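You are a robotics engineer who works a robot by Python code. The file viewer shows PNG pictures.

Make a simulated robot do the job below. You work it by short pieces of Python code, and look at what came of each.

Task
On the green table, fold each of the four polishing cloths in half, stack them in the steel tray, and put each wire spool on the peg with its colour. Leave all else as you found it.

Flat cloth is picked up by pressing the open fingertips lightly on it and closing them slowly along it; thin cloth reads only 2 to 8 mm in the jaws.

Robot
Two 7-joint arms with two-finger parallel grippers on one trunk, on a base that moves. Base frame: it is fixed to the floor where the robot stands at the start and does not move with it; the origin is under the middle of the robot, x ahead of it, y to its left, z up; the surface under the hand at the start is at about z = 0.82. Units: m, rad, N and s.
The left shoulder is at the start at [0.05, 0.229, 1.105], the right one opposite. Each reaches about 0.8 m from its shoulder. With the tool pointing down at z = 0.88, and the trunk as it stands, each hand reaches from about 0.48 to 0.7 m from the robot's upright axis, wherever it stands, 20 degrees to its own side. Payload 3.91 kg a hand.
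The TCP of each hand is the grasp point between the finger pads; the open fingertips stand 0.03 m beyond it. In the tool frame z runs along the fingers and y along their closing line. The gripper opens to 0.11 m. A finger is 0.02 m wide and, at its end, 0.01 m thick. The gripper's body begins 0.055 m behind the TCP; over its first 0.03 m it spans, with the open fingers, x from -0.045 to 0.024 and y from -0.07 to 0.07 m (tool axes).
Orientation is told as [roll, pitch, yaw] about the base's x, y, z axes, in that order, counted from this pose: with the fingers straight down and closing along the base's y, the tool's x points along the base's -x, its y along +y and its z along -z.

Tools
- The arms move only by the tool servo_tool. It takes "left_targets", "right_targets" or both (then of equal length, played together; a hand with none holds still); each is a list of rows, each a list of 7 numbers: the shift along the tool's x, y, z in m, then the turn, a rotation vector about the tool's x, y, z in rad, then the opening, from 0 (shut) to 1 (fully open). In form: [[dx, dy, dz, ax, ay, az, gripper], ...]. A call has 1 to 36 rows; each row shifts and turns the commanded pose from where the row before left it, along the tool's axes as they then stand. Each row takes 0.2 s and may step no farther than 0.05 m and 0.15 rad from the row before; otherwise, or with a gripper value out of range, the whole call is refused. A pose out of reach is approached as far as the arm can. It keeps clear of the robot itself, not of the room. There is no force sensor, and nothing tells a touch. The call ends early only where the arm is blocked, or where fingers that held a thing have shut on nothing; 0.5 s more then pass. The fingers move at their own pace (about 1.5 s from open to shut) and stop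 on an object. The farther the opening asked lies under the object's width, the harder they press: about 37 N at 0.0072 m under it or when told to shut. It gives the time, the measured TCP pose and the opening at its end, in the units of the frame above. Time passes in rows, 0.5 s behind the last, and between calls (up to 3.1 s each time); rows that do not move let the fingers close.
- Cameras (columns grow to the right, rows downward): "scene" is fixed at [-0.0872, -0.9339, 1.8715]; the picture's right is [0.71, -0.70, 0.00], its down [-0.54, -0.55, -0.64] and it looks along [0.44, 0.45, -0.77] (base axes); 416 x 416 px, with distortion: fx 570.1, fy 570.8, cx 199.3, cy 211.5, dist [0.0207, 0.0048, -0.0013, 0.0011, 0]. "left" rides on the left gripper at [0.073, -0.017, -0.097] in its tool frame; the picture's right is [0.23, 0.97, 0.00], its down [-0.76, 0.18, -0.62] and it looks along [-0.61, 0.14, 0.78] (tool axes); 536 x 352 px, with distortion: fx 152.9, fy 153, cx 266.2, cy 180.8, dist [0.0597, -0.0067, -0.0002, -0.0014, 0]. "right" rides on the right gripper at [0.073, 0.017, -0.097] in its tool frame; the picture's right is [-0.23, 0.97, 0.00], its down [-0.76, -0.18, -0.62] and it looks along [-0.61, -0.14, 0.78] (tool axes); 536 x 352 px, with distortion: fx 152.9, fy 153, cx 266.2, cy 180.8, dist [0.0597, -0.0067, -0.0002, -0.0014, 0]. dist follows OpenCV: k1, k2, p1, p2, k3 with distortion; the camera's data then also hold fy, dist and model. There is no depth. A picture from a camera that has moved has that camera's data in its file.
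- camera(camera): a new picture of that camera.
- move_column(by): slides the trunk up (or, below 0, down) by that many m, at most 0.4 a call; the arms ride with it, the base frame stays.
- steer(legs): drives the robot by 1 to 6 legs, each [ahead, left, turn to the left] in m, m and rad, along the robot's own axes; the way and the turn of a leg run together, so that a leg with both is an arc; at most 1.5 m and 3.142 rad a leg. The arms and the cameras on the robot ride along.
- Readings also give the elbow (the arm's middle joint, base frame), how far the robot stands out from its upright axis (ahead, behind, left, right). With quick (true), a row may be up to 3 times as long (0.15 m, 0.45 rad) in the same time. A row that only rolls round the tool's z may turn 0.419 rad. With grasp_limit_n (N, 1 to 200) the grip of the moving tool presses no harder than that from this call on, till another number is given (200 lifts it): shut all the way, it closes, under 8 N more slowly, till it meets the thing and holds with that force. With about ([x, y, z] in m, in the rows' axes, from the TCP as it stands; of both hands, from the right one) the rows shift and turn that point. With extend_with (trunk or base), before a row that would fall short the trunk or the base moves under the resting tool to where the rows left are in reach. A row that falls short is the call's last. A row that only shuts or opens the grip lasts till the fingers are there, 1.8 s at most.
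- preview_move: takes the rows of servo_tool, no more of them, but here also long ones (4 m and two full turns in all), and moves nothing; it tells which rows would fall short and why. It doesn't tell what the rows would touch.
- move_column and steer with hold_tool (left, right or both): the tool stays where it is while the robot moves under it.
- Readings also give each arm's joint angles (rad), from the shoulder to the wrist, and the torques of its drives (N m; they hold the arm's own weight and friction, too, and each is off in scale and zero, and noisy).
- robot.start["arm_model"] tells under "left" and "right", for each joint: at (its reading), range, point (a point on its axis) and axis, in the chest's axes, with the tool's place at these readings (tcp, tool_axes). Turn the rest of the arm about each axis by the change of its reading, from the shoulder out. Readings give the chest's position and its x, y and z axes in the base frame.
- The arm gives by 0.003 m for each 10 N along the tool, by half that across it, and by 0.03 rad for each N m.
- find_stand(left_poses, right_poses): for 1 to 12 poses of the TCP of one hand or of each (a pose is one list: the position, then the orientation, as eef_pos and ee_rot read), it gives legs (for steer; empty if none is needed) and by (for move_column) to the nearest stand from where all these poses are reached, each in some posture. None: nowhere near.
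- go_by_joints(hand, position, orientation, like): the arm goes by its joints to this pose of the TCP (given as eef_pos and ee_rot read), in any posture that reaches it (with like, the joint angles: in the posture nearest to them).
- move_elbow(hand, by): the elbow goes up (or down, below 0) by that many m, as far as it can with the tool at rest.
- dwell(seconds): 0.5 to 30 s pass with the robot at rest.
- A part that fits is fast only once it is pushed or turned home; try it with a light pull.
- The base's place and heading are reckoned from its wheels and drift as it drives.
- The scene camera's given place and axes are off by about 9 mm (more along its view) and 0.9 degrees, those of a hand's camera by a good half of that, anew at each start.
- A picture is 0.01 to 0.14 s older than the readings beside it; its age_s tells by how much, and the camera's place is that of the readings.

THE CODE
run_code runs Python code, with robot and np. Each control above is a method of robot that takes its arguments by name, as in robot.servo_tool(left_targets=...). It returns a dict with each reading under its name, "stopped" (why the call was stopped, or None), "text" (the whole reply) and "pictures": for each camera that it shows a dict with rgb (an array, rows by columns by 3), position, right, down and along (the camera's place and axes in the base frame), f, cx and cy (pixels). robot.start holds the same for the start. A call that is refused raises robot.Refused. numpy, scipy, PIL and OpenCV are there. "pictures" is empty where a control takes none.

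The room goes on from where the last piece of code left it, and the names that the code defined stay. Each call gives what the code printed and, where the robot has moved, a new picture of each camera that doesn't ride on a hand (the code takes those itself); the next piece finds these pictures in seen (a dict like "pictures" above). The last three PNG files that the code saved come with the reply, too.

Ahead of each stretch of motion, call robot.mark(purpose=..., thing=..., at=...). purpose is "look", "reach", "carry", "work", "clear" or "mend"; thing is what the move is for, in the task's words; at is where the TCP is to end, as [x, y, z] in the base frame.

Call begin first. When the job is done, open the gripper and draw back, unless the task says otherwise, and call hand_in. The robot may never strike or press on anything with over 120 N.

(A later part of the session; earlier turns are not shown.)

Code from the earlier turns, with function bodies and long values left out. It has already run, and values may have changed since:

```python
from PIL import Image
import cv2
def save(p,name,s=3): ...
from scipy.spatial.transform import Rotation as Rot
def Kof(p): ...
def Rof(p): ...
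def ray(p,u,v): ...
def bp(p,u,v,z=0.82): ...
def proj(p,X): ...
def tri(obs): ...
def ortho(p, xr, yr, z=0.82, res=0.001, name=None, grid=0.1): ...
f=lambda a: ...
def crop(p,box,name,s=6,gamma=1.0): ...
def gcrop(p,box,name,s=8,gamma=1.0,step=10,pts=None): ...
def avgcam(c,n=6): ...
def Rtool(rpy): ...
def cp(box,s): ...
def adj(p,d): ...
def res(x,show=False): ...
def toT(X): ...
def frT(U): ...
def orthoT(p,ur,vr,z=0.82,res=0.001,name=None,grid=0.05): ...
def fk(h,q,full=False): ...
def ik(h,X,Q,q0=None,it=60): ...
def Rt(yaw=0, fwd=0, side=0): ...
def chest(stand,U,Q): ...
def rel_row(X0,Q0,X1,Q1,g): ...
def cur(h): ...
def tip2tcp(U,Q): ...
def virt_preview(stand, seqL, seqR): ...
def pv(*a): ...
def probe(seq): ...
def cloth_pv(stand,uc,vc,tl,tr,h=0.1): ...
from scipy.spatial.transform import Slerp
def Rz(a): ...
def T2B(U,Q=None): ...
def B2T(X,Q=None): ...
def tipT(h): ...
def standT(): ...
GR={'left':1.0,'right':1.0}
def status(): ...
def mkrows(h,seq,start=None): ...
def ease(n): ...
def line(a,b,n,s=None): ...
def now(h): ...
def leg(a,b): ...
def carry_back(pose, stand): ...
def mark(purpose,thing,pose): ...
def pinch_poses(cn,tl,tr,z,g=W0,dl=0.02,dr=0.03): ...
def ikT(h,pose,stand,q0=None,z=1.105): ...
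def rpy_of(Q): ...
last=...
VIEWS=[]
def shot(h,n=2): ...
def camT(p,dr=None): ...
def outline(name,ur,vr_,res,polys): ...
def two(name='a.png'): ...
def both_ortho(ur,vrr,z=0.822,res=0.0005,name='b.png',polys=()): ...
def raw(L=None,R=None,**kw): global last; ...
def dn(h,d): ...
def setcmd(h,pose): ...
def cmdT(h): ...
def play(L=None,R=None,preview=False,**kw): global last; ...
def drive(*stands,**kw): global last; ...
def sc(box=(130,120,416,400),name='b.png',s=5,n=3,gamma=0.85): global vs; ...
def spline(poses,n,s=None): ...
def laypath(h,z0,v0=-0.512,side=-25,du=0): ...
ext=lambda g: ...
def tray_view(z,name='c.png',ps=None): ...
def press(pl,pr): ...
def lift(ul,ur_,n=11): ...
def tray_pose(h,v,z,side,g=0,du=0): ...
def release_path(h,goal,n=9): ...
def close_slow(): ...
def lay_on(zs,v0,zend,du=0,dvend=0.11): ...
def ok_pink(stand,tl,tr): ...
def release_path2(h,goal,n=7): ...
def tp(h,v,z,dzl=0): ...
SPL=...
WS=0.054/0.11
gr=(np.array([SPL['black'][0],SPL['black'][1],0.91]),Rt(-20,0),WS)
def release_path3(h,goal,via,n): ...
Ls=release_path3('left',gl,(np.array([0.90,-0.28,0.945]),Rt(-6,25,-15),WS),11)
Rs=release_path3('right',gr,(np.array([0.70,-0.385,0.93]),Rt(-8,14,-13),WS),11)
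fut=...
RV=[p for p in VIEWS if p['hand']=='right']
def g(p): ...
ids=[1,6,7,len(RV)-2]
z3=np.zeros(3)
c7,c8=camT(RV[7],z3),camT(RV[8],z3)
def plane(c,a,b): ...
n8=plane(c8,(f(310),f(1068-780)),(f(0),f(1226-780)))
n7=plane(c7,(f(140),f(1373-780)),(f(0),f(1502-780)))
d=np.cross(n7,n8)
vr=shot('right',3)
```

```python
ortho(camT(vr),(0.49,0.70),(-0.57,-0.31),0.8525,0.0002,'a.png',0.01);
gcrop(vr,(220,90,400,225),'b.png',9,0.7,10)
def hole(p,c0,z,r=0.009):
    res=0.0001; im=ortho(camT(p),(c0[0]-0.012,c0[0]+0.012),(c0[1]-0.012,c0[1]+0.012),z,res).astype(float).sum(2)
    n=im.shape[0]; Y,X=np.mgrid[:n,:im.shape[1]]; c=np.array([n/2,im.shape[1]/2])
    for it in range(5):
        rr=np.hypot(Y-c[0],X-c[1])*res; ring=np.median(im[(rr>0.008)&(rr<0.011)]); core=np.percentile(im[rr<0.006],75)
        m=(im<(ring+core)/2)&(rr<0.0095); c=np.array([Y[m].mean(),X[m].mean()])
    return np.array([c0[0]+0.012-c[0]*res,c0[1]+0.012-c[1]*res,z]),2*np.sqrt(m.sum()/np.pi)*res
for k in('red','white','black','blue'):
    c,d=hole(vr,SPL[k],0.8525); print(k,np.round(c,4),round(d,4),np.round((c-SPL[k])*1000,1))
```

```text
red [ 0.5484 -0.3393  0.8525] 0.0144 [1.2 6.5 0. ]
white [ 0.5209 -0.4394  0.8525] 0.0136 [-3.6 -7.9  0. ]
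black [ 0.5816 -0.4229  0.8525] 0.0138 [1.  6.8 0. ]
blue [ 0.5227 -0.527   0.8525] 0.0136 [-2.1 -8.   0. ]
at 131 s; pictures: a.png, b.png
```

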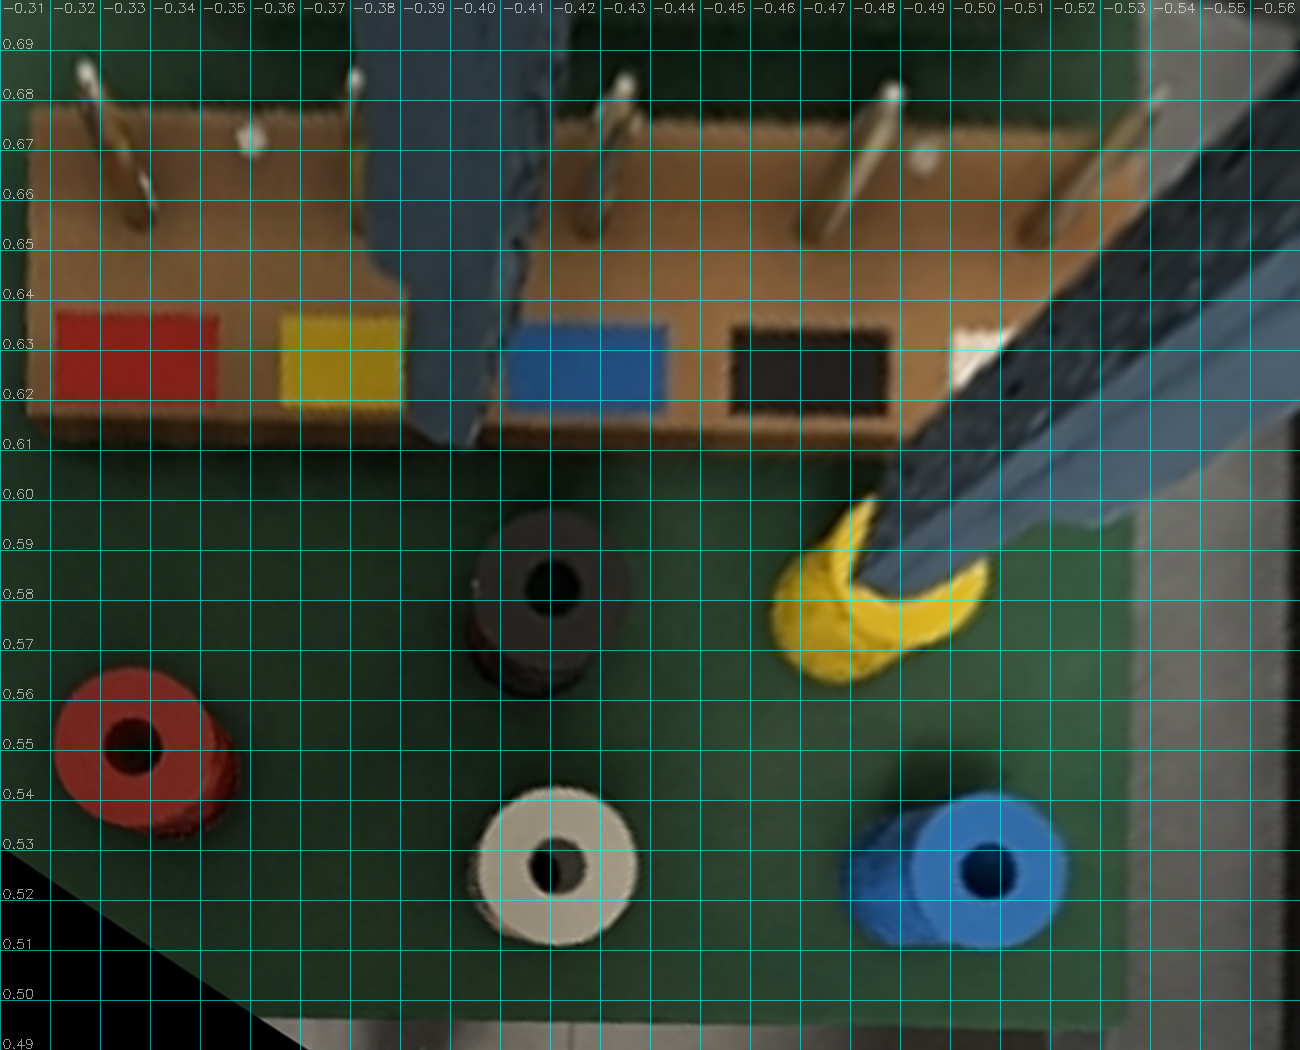

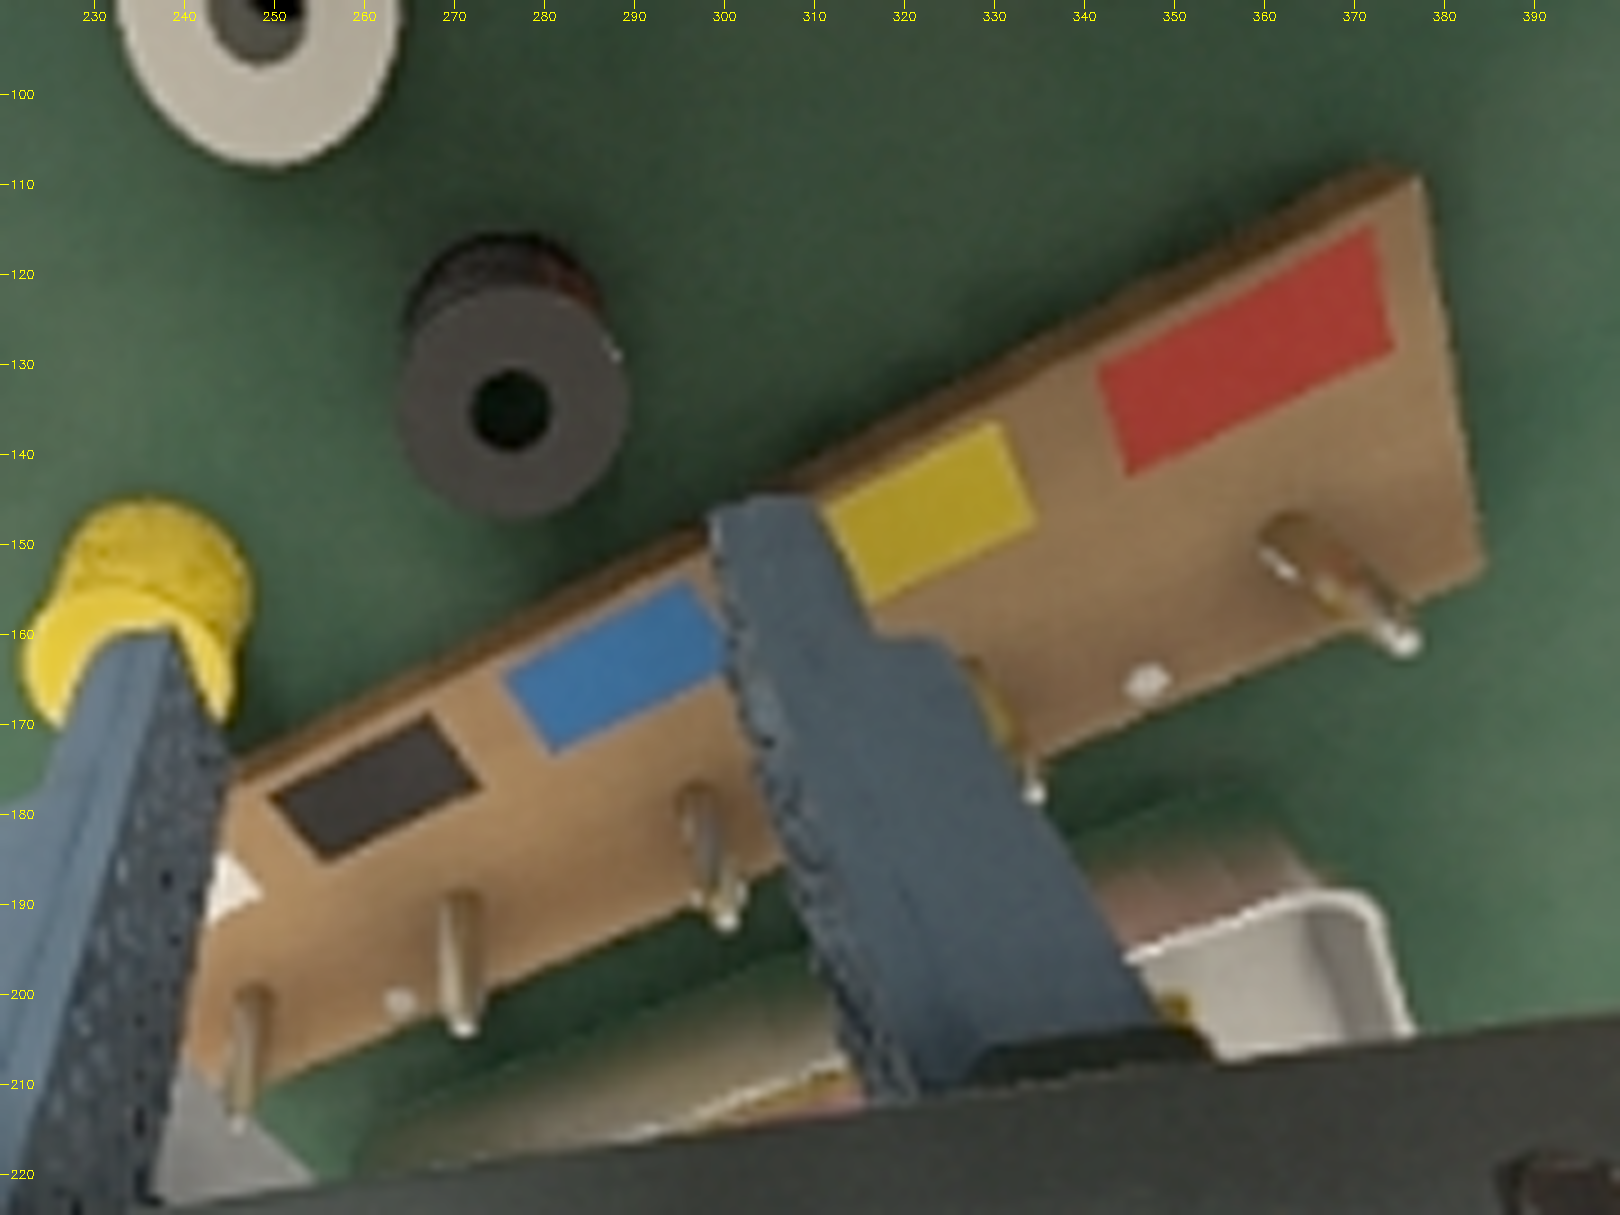

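```python
V0=vr
SP2={'red':(0.5508,-0.3366),'white':(0.5268,-0.4215),'black':(0.5824,-0.4205),'blue':(0.5258,-0.5078)}
ZS=0.8515
for k in list(SP2):
    c,d=hole(vr,SP2[k],ZS); SP2[k]=c; print(k,np.round(c,4),round(d,4))
# rigid map from the first survey
Pa=np.array([SPL[k][:2] for k in SP2]); Pb=np.array([SP2[k][:2] for k in SP2])
ca,cb=Pa.mean(0),Pb.mean(0); H=(Pa-ca).T@(Pb-cb); ang=np.arctan2(H[0,1]-H[1,0],H[0,0]+H[1,1]); R2=Rz(ang)[:2,:2]
print('angle',np.degrees(ang),'scale',np.linalg.norm(Pb-cb)/np.linalg.norm(Pa-ca),'res',np.round(((Pa-ca)@R2.T+cb-Pb)*1000,1))
SP2['yellow']=np.r_[R2@(SPL['yellow'][:2]-ca)+cb,ZS]; print(SP2['yellow'])
F=cp((220,90),9); c=camT(vr)
tips={'red':(1408,645),'yellow':(1035,795),'blue':(728,920),'black':(465,1027),'white':(238,1125)}
for k,q in tips.items(): print(k,[np.round(bp(c,*F(*q),z)[:2],4) for z in(0.865,0.867,0.869)])
for k,q in {'red':(1288,535),'blue':(699,800),'black':(461,905),'white':(252,998)}.items(): print(k,'base',np.round(bp(c,*F(*q),0.8328)[:2],4))
print('survey tips',[np.round(R2@(np.array(q)-ca)+cb,4) for q in[(0.6677,-0.3407),(0.6686,-0.5385)]])
```

```text
red [ 0.5509 -0.3362  0.8515] 0.0116
white [ 0.5269 -0.4215  0.8515] 0.0115
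black [ 0.5827 -0.4207  0.8515] 0.0116
blue [ 0.5257 -0.5083  0.8515] 0.0116
angle -0.9590730919819409 scale 0.9953059531903744 res [[ 0.   0.2]
 [-0.1  0.2]
 [ 0.2  0.2]
 [-0.2 -0.6]]
[ 0.5879042  -0.49278472  0.8515    ]
red [array([ 0.6744, -0.3314]), array([ 0.6725, -0.3321]), array([ 0.6706, -0.3328])]
yellow [array([ 0.6729, -0.3818]), array([ 0.671 , -0.3819]), array([ 0.6692, -0.382 ])]
blue [array([ 0.6715, -0.4318]), array([ 0.6696, -0.4313]), array([ 0.6678, -0.4308])]
black [array([ 0.6698, -0.4816]), array([ 0.668 , -0.4805]), array([ 0.6662, -0.4794])]
white [array([ 0.6693, -0.5312]), array([ 0.6675, -0.5295]), array([ 0.6656, -0.5279])]
red base [ 0.6732 -0.3317]
blue base [ 0.6712 -0.4313]
black base [ 0.6696 -0.4815]
white base [ 0.6681 -0.5311]
survey tips [array([ 0.6715, -0.333 ]), array([ 0.6691, -0.5308])]
at 131 s; pictures: none, as the robot has not moved
```

```python
status()
```

```text
left tip [ 0.7607 -0.1487  0.9602] z-axis [ 0.25  -0.073 -0.965] w 0.0541 q [ 1.84  1.18 -1.6   2.22 -1.61  1.58 -1.93]
right tip [ 0.5812 -0.4294  0.9098] z-axis [-0.003 -0.002 -1.   ] w 0.0544 q [ 1.56  0.5  -1.46  2.04  1.61 -1.67  1.46]
t 131.0 stand [  0.279  -0.221 -24.78 ] chest z 1.1009 stopped None
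at 131 s; pictures: none, as the robot has not moved
```

```python
p=shot('right',3); V1=p
Image.fromarray(cv2.resize(p['rgb'],None,fx=2.5,fy=2.5,interpolation=cv2.INTER_CUBIC)).save('a.png')
ortho(camT(p),(0.48,0.75),(-0.58,-0.28),0.8515,0.0003,'b.png',0.05)
sc((200,120,416,330),s=5) if False else None
print(camT(p)['position'])
print(SP2, WS, ZS)
```

```text
[ 0.51587909 -0.39200522  1.03465046]
{'red': array([ 0.55089518, -0.33623785,  0.8515    ]), 'white': array([ 0.52689184, -0.42148758,  0.8515    ]), 'black': array([ 0.58272462, -0.42065814,  0.8515    ]), 'blue': array([ 0.52574713, -0.50829342,  0.8515    ]), 'yellow': array([ 0.5879042 , -0.49278472,  0.8515    ])} 0.4909090909090909 0.8515
at 131 s; pictures: a.png, b.png
```

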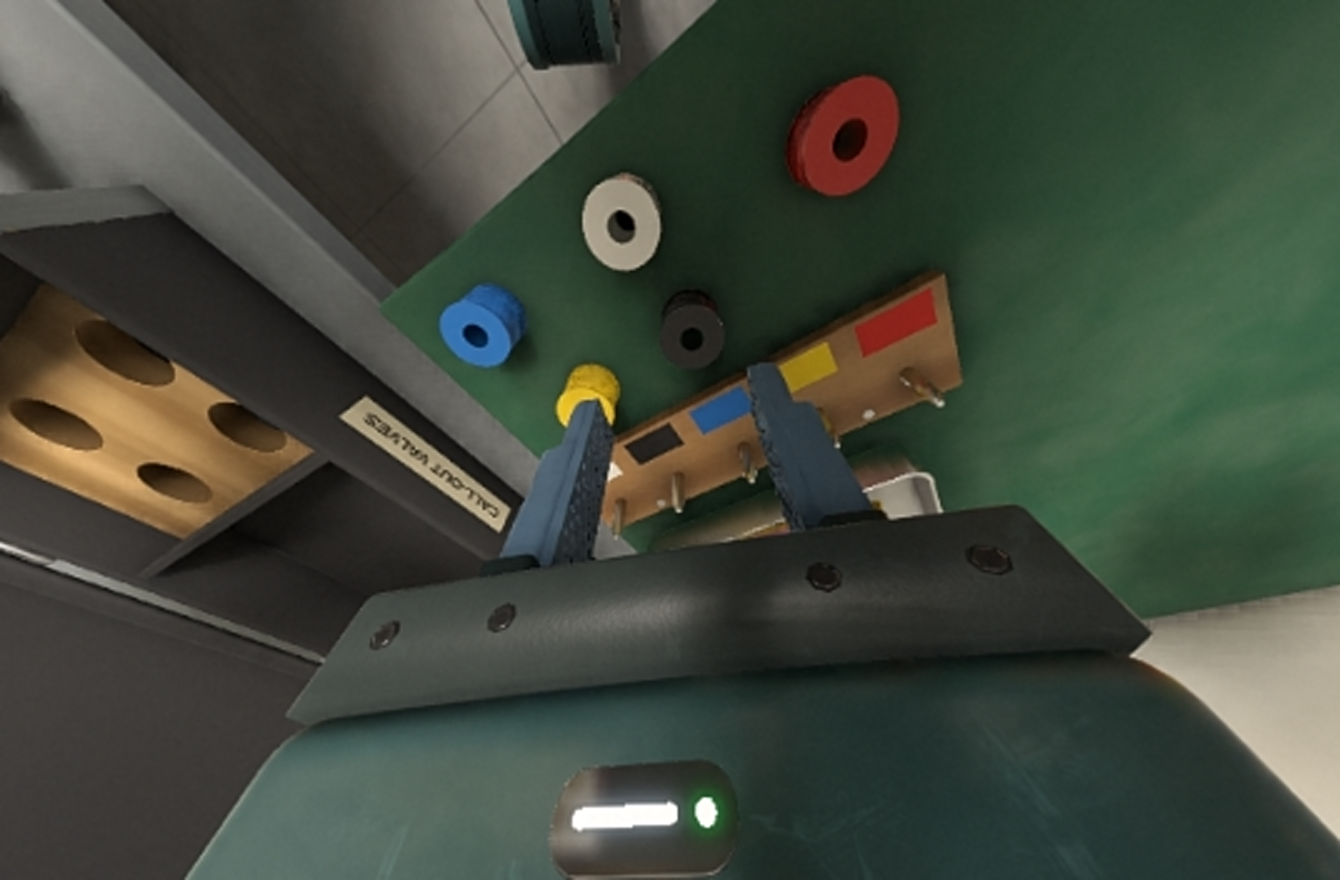

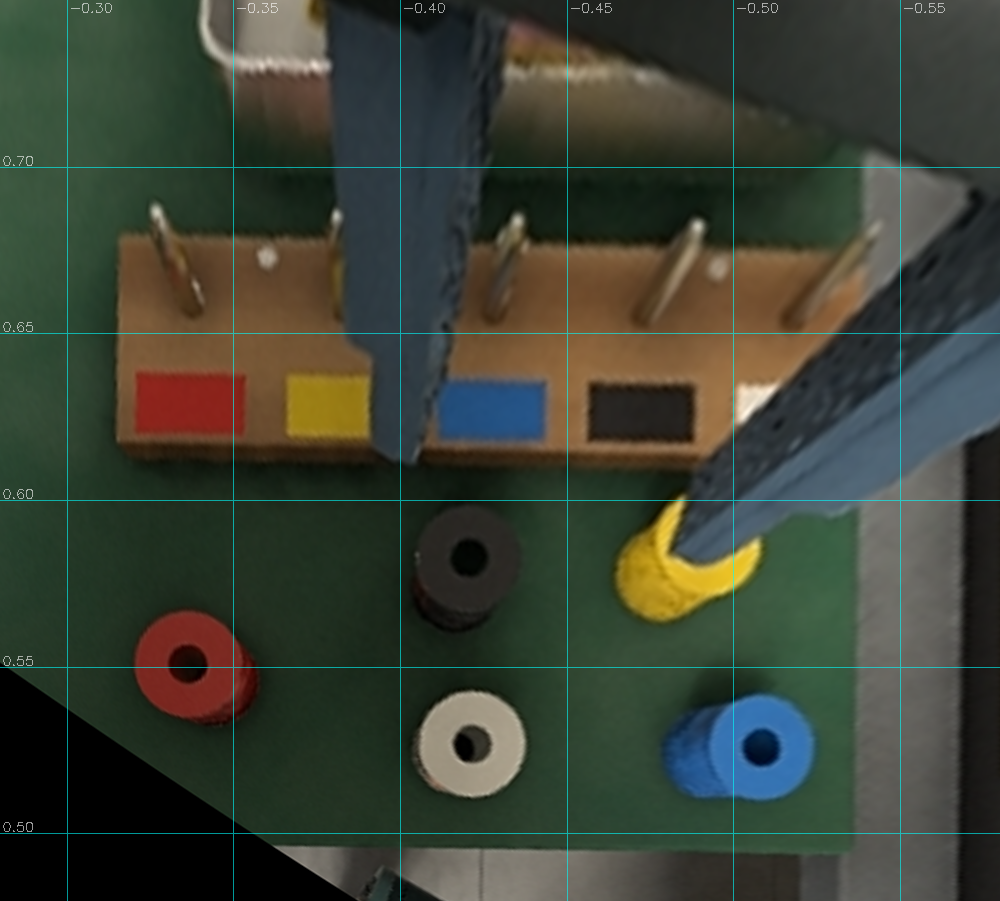

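```python
PEG={'red':np.array([0.6730,-0.3318]),'yellow':np.array([0.6717,-0.3818]),'blue':np.array([0.6705,-0.4315]),'black':np.array([0.6692,-0.4812]),'white':np.array([0.6681,-0.5308])}
c=camT(V1)
pts=[proj(c,np.array([[*PEG[k],z]]))[0] for k in PEG for z in (0.833,0.867)]
gcrop(V1,(230,100,400,230),'a.png',s=7,gamma=0.8,pts=np.array(pts))
gcrop(V1,(165,20,370,180),'b.png',s=6,gamma=0.6)
for k in ('black','white','red','blue'): print(k,hole(V1,SP2[k],ZS))
print(GR, cmdT('right'))
```

```text
black (array([ 0.58275532, -0.42065162,  0.8515    ]), np.float64(0.011533779416736296))
white (array([ 0.52688547, -0.42150352,  0.8515    ]), np.float64(0.011558590979399722))
red (array([ 0.55089357, -0.3362375 ,  0.8515    ]), np.float64(0.011637632507236137))
blue (array([ 0.52574387, -0.50829563,  0.8515    ]), np.float64(0.011551428668707826))
{'left': 0.4909090909090909, 'right': 0.4909090909090909} (array([ 0.58060733, -0.42967334,  0.91      ]), array([[-9.39692621e-01,  3.42020143e-01,  4.10008591e-17],
       [ 3.42020143e-01,  9.39692621e-01, -7.22955769e-18],
       [-4.10008591e-17,  7.22955769e-18, -1.00000000e+00]]), 0.4909090909090909)
at 131 s; pictures: a.png, b.png
```

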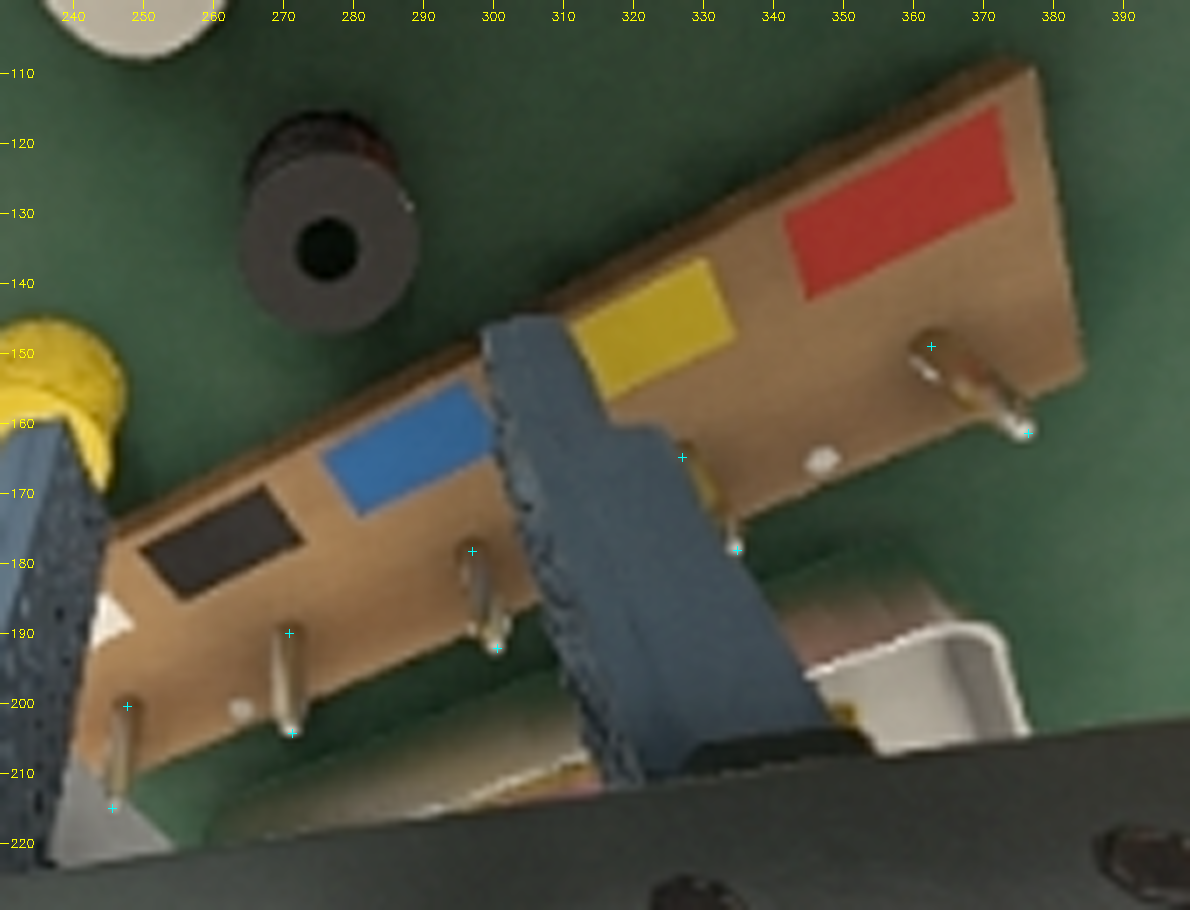

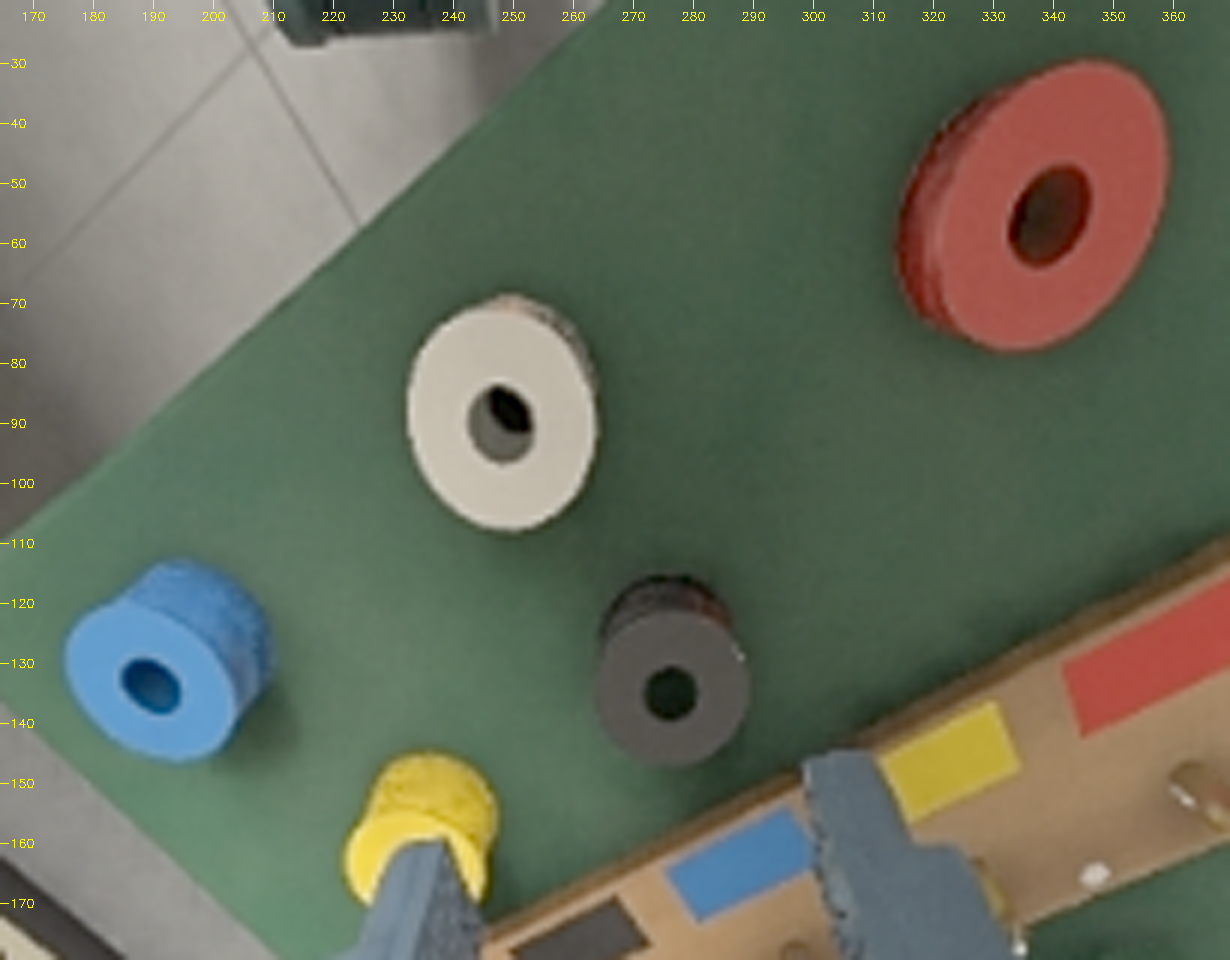

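```python
ZG=0.828
g=(np.array([*SP2['black'][:2],ZG]),Rt(-20),WS)
a=cmdT('right')
mark('reach','black wire spool',g)
path=spline([a,(g[0]+[0,0,0.045],g[1],WS),g],7)
play(R=path)
p=shot('right',2); c=camT(p)
U,Q=tipT('right')
w=last['right_width']
pts=[proj(c,np.array([U+Q[:,1]*s*w/2+Q[:,0]*x]))[0] for s in(-1,1) for x in(-0.01,0.01)]
gcrop(p,(200,110,340,220),'a.png',s=8,gamma=0.7,pts=np.array(pts))
print(hole(p,SP2['black'],ZS),U,last['right_joint torques'])
```

```text
right off target (mm) [ 1.3 -0.  -0.3] rot [-0.004  0.004 -0.   ]
(array([ 0.58270841, -0.42141424,  0.8515    ]), np.float64(0.011396629587664677)) [ 0.58405673 -0.4206931   0.82770043] [16.33, -1.02, 6.69, 0.9, 0.0, 0.03, 0.12]
at 133 s; pictures: scene, a.png
```

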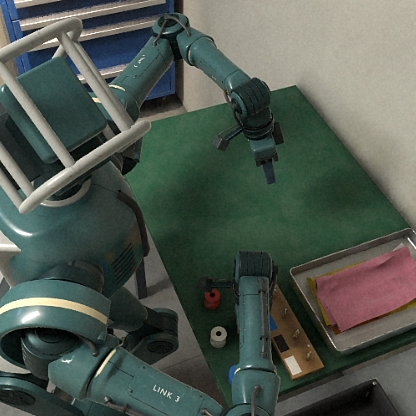

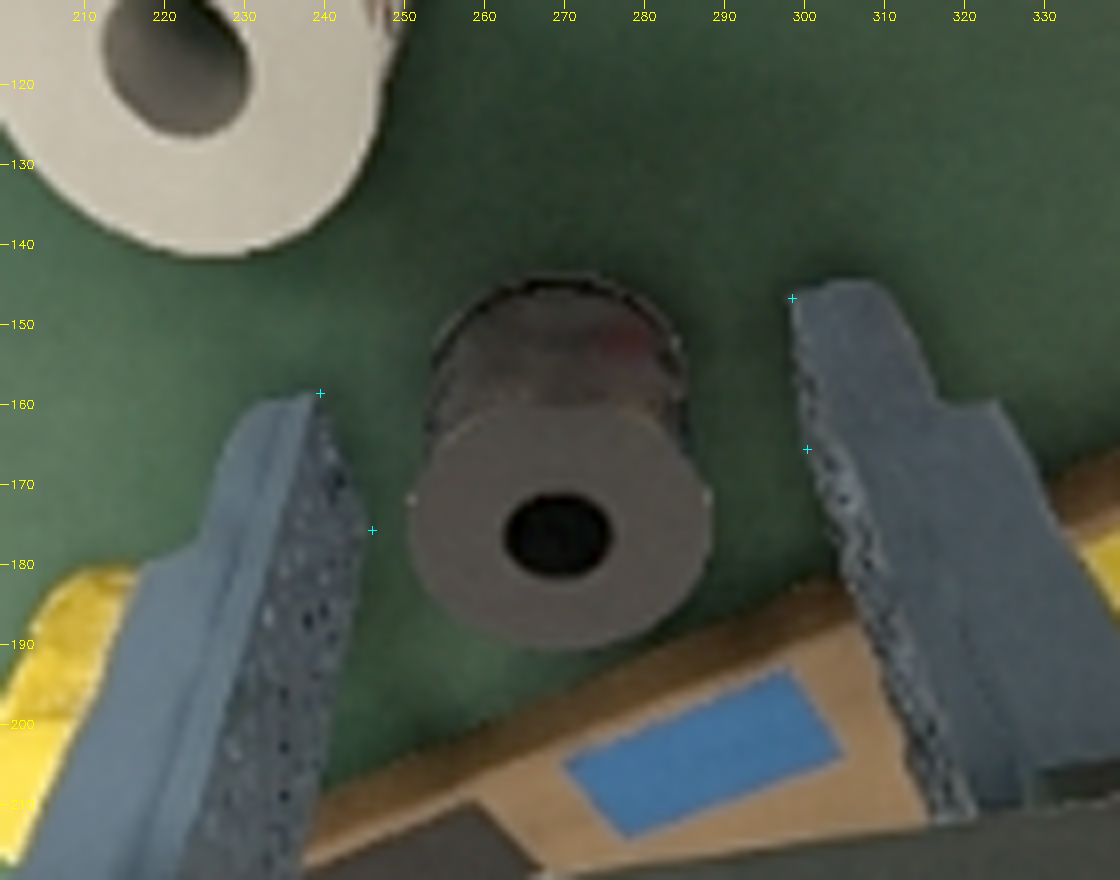

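```python
g=cmdT('right')
play(R=[(g[0],g[1],0.0)],grasp_limit_n=15)
print(last['right_width'],last['t'])
p=shot('right',2)
gcrop(p,(200,110,340,220),'a.png',s=8,gamma=0.7)
U,Q=tipT('right'); h,d=hole(p,SP2['black'],ZS); print(h,d,U,Q.T@(h-U))
```

```text
right off target (mm) [0.2 0.6 0.5] rot [-0.004  0.004 -0.   ]
0.0306 134.6
[ 0.58297758 -0.42027768  0.8515    ] 0.011369225065127074 [ 0.582947   -0.42005395  0.82850043] [-5.93371695e-05 -3.14736034e-04 -2.29984435e-02]
at 135 s; pictures: scene, a.png
```

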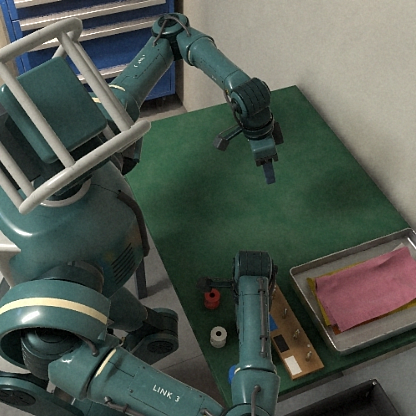

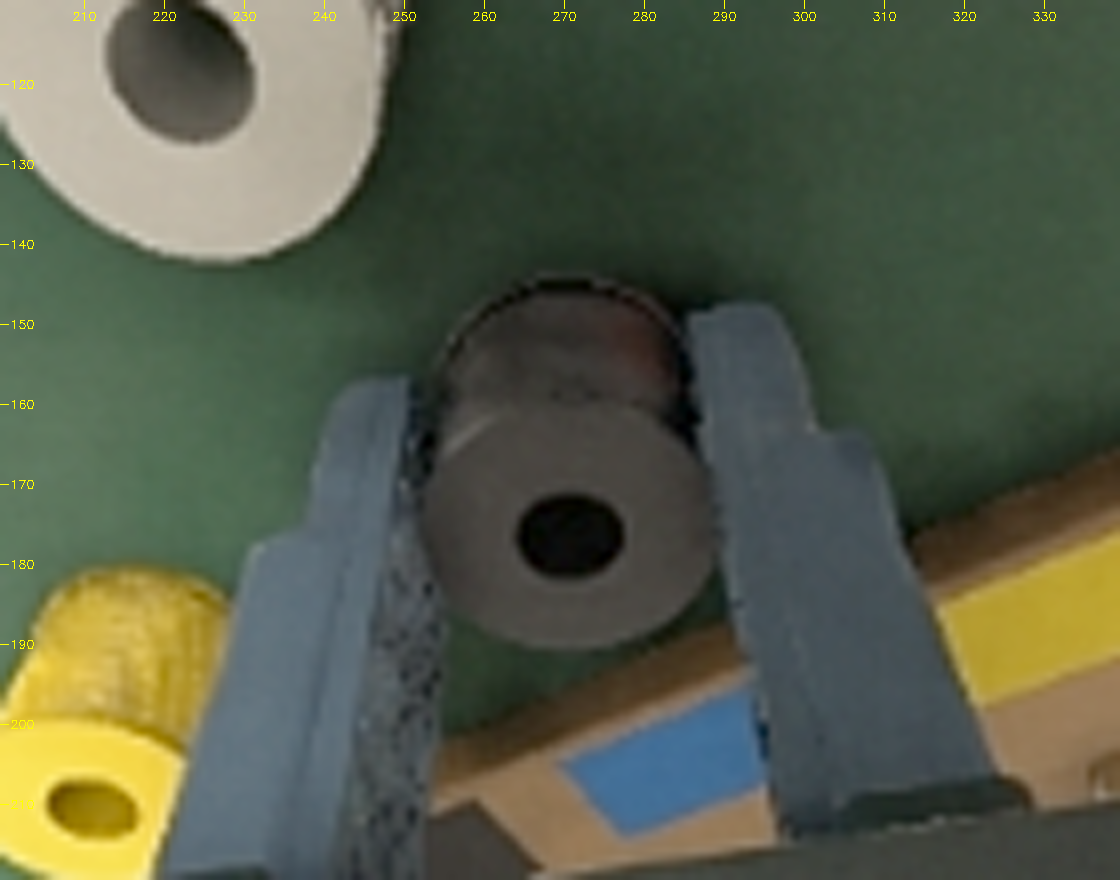

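```python
YP=-45; ZH=0.883; ZP=0.8425
def bez(P,R0_,R1_,g0,g1,n,s=None,rs=(0.1,0.9)):
    # smooth Bezier path, uniform in arc length with easing
    from scipy.special import comb
    P=np.array(P); t=np.linspace(0,1,400); k=len(P)-1
    C=sum(comb(k,i)*((1-t)**(k-i)*t**i)[:,None]*P[i] for i in range(k+1))
    d=np.r_[0,np.cumsum(np.linalg.norm(np.diff(C,axis=0),axis=1))]; d/=d[-1]
    s=ease(n) if s is None else s; sl=Slerp([0,1],Rot.from_matrix([R0_,R1_])); out=[]
    for x in s:
        q=np.array([np.interp(x,d,C[:,j]) for j in range(3)]); r=float(np.clip((x-rs[0])/(rs[1]-rs[0]),0,1))
        out.append((q,sl(r).as_matrix(),g0+(g1-g0)*r))
    return out
def carry_path(k,n,off=np.zeros(2)):
    a=cmdT('right'); e=np.array([*(PEG[k]+off),ZH])
    return bez([a[0],[*a[0][:2],0.90],[*a[0][:2],0.915],[*e[:2],0.915],e],a[1],Rt(YP),0,0,n)
path=carry_path('black',11)
for q in path: print(np.round(q[0],4))
print(play(R=path,preview=True))
```

```text
[ 0.5827 -0.4207  0.8379]
[ 0.583  -0.4208  0.8513]
[ 0.5841 -0.4217  0.8674]
[ 0.5885 -0.4247  0.8846]
[ 0.5992 -0.4322  0.8985]
[ 0.6142 -0.4427  0.905 ]
[ 0.63   -0.4537  0.9064]
[ 0.6447 -0.464   0.9043]
[ 0.6573 -0.4729  0.8996]
[ 0.6663 -0.4791  0.892 ]
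[ 0.6692 -0.4812  0.883 ]
every row is in reach
at 135 s; pictures: scene
```

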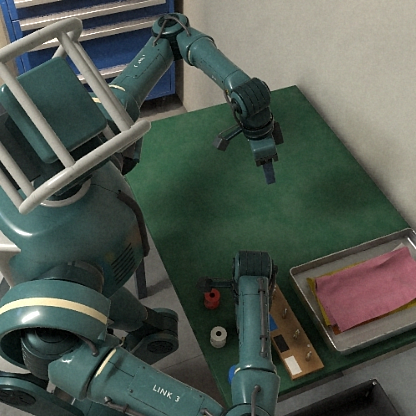

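```python
mark('carry','black wire spool',(np.array([*PEG['black'],ZP]),Rt(YP),0))
play(R=path)
def pegview(k,box=(190,110,370,240)):
    p=shot('right',3); c=camT(p); U,Q=tipT('right')
    pts=[proj(c,np.array([[*PEG[j],z]]))[0] for j in PEG for z in (0.833,0.867)]
    gcrop(p,box,'a.png',s=7,gamma=0.7,pts=np.array(pts))
    h,d=hole(p,U,U[2]+0.023); print('hole',h,d,'in tool',np.round(Q.T@(h-U),4),'hole-peg mm',np.round((h[:2]-PEG[k])*1000,1),'w',last['right_width'],'tq',last['right_joint torques'])
    return p
V2=pegview('black',(190,70,400,220))
```

```text
right off target (mm) [0.7 0.8 0.3] rot [-0.001 -0.004 -0.001]
hole [ 0.66945548 -0.48048307  0.9063003 ] 0.01141504862049201 in tool [ 0.0002 -0.0003 -0.023 ] hole-peg mm [0.3 0.7] w 0.0306 tq [19.43, -0.96, 7.89, 0.08, 0.06, -0.08, 0.07]
at 138 s; pictures: scene, a.png
```

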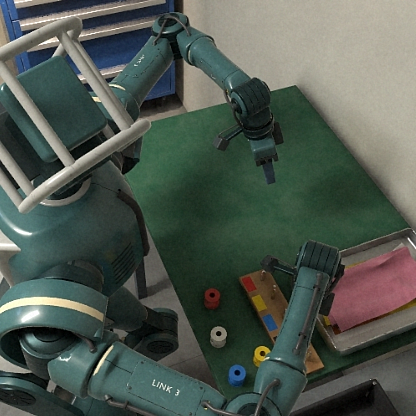

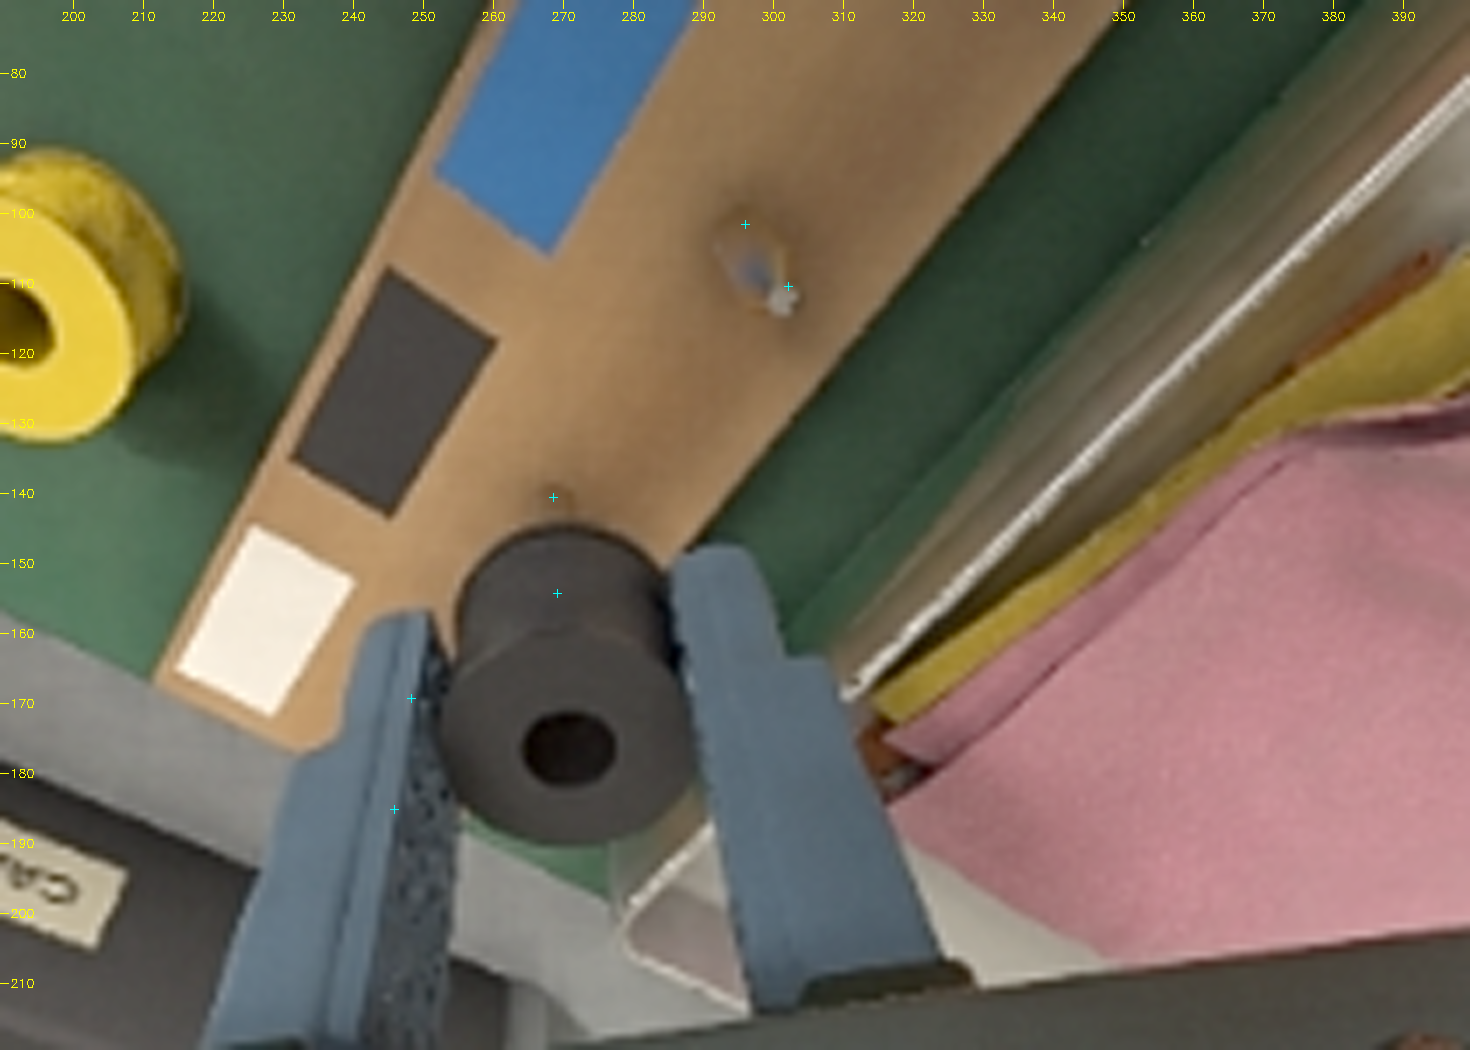

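```python
c=camT(V2)
pts=[proj(c,np.array([[*PEG[j],z]]))[0] for j in PEG for z in (0.833,0.867)]
print(np.round(pts,1))
print(bp(c,301.3,112.3,0.867),PEG['blue'])
gcrop(V2,(280,0,420,125),'a.png',s=8,gamma=0.7,pts=np.array(pts))
ortho(c,(0.60,0.71),(-0.57,-0.30),0.833,0.0002,'b.png',0.01)
ortho(camT(V1),(0.60,0.71),(-0.57,-0.30),0.833,0.0002,'c.png',0.01)
```

```text
[[400.2 -48.7]
 [447.8 -85.3]
 [335.7  44.3]
 [353.9  40.9]
 [296.  101.6]
 [302.1 110.4]
 [268.6 140.5]
 [269.1 154.2]
 [248.3 169.3]
 [245.8 185.2]]
[ 0.67088842 -0.43297925  0.867     ] [ 0.6705 -0.4315]
at 138 s; pictures: a.png, b.png, c.png
```

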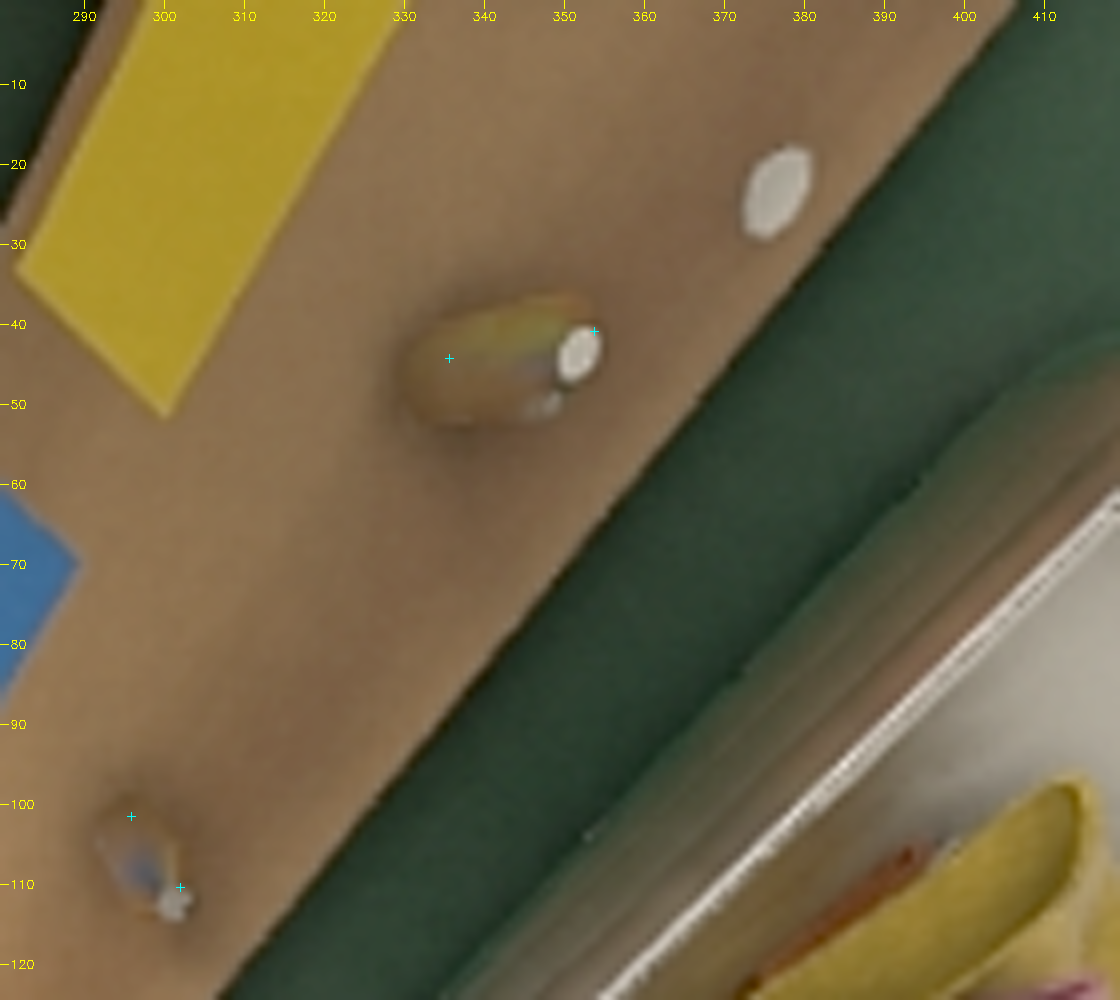

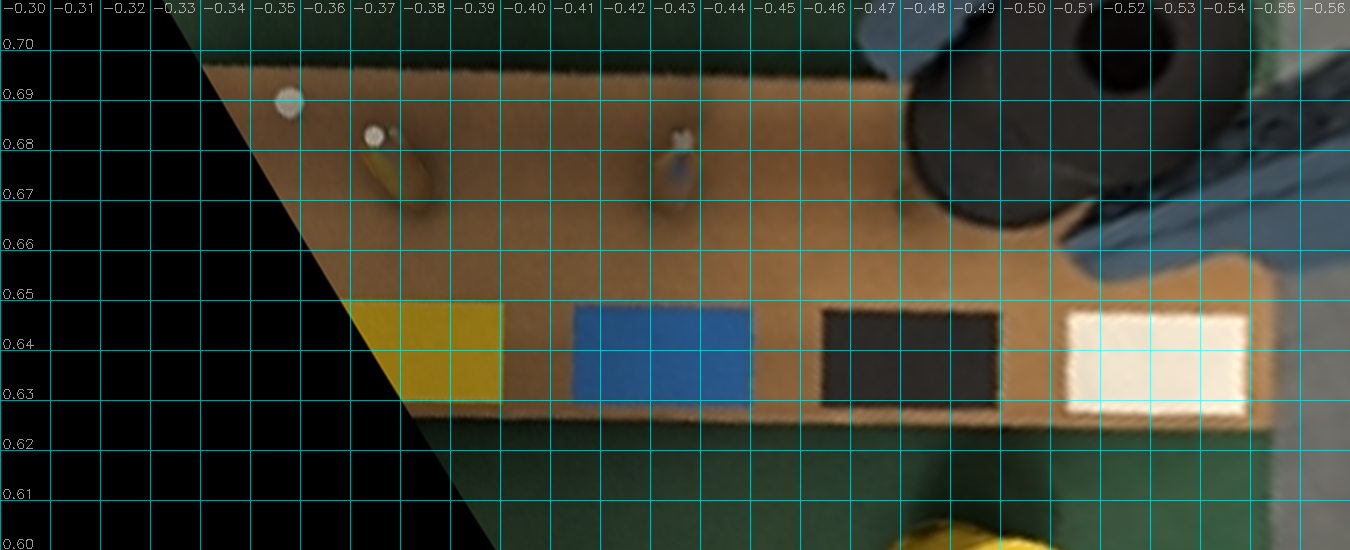

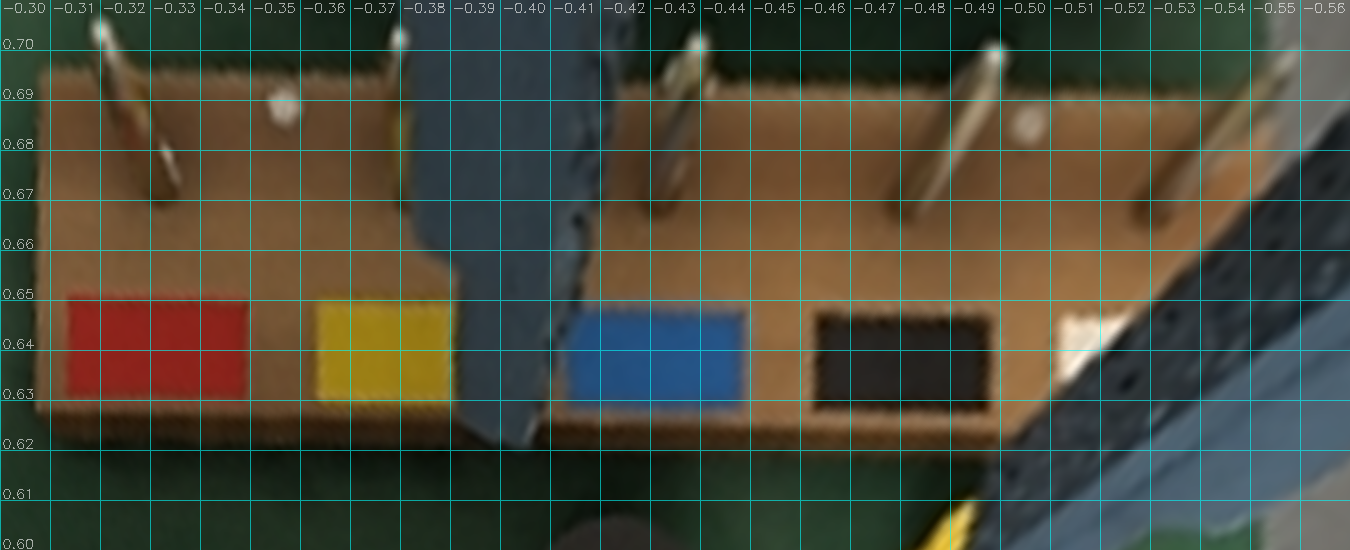

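```python
ty=bp(c,351.8,43.6,0.867); tb=bp(c,301.3,112.3,0.867); print(ty,tb,tb+(tb-ty))
for k in PEG: PEG[k]=PEG[k]+[0.0006,-0.0014]
print(PEG)
a=cmdT('right'); e=np.array([*(PEG['black']+[-0.0003,-0.0006]),0.862])
path=[(np.array([*e[:2],z]),a[1],0) for z in (0.881,0.877,0.872,0.866,0.860)]
play(R=path)
V3=pegview('black',(220,110,330,210))
```

```text
[ 0.67163328 -0.38332094  0.867     ] [ 0.67088842 -0.43297925  0.867     ] [ 0.67014355 -0.48263755  0.867     ]
{'red': array([ 0.6736, -0.3332]), 'yellow': array([ 0.6723, -0.3832]), 'blue': array([ 0.6711, -0.4329]), 'black': array([ 0.6698, -0.4826]), 'white': array([ 0.6687, -0.5322])}
right off target (mm) [0.9 0.8 0.1] rot [-0.002 -0.005 -0.001]
hole [ 0.66973411 -0.48277679  0.88310043] 0.011459577943536347 in tool [ 0.0001 -0.0007 -0.023 ] hole-peg mm [-0.1 -0.2] w 0.0306 tq [19.37, -0.91, 7.49, 0.1, -0.04, 0.08, 0.13]
at 139 s; pictures: scene, a.png
```

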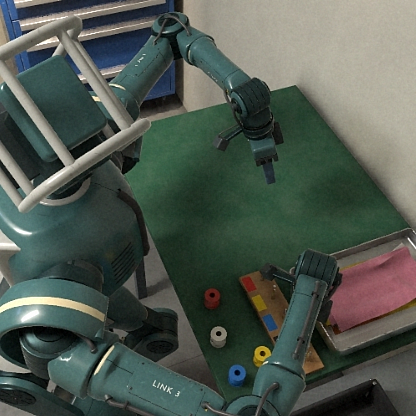

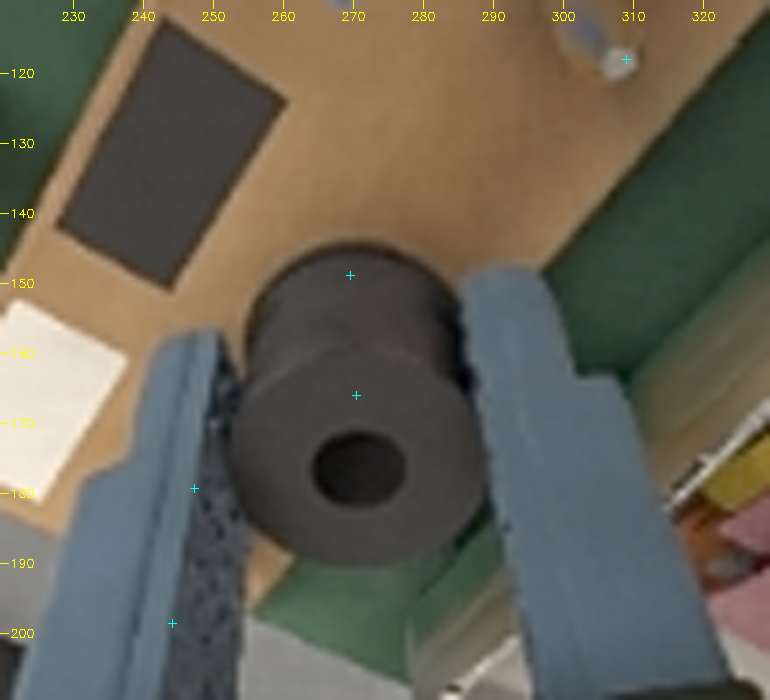

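```python
ZP=0.8405
a=cmdT('right')
play(R=[(np.array([*a[0][:2],z]),a[1],0) for z in (0.853,0.846,0.842,ZP)])
V3=pegview('black',(220,110,330,210))
print(hole(V3,SP2['yellow'],ZS))
```

```text
right off target (mm) [1.1 0.9 0.6] rot [-0.002 -0.005 -0.001]
hole [ 0.66923736 -0.48330435  0.86410043] 0.01567025777061831 in tool [ 0.0001 -0.0016 -0.023 ] hole-peg mm [-0.6 -0.7] w 0.0306 tq [19.57, -1.28, 7.28, 0.3, 0.06, 0.0, 0.05]
(array([ 0.58895349, -0.49422639,  0.8515    ]), np.float64(0.011446793505112933))
at 140 s; pictures: scene, a.png
```

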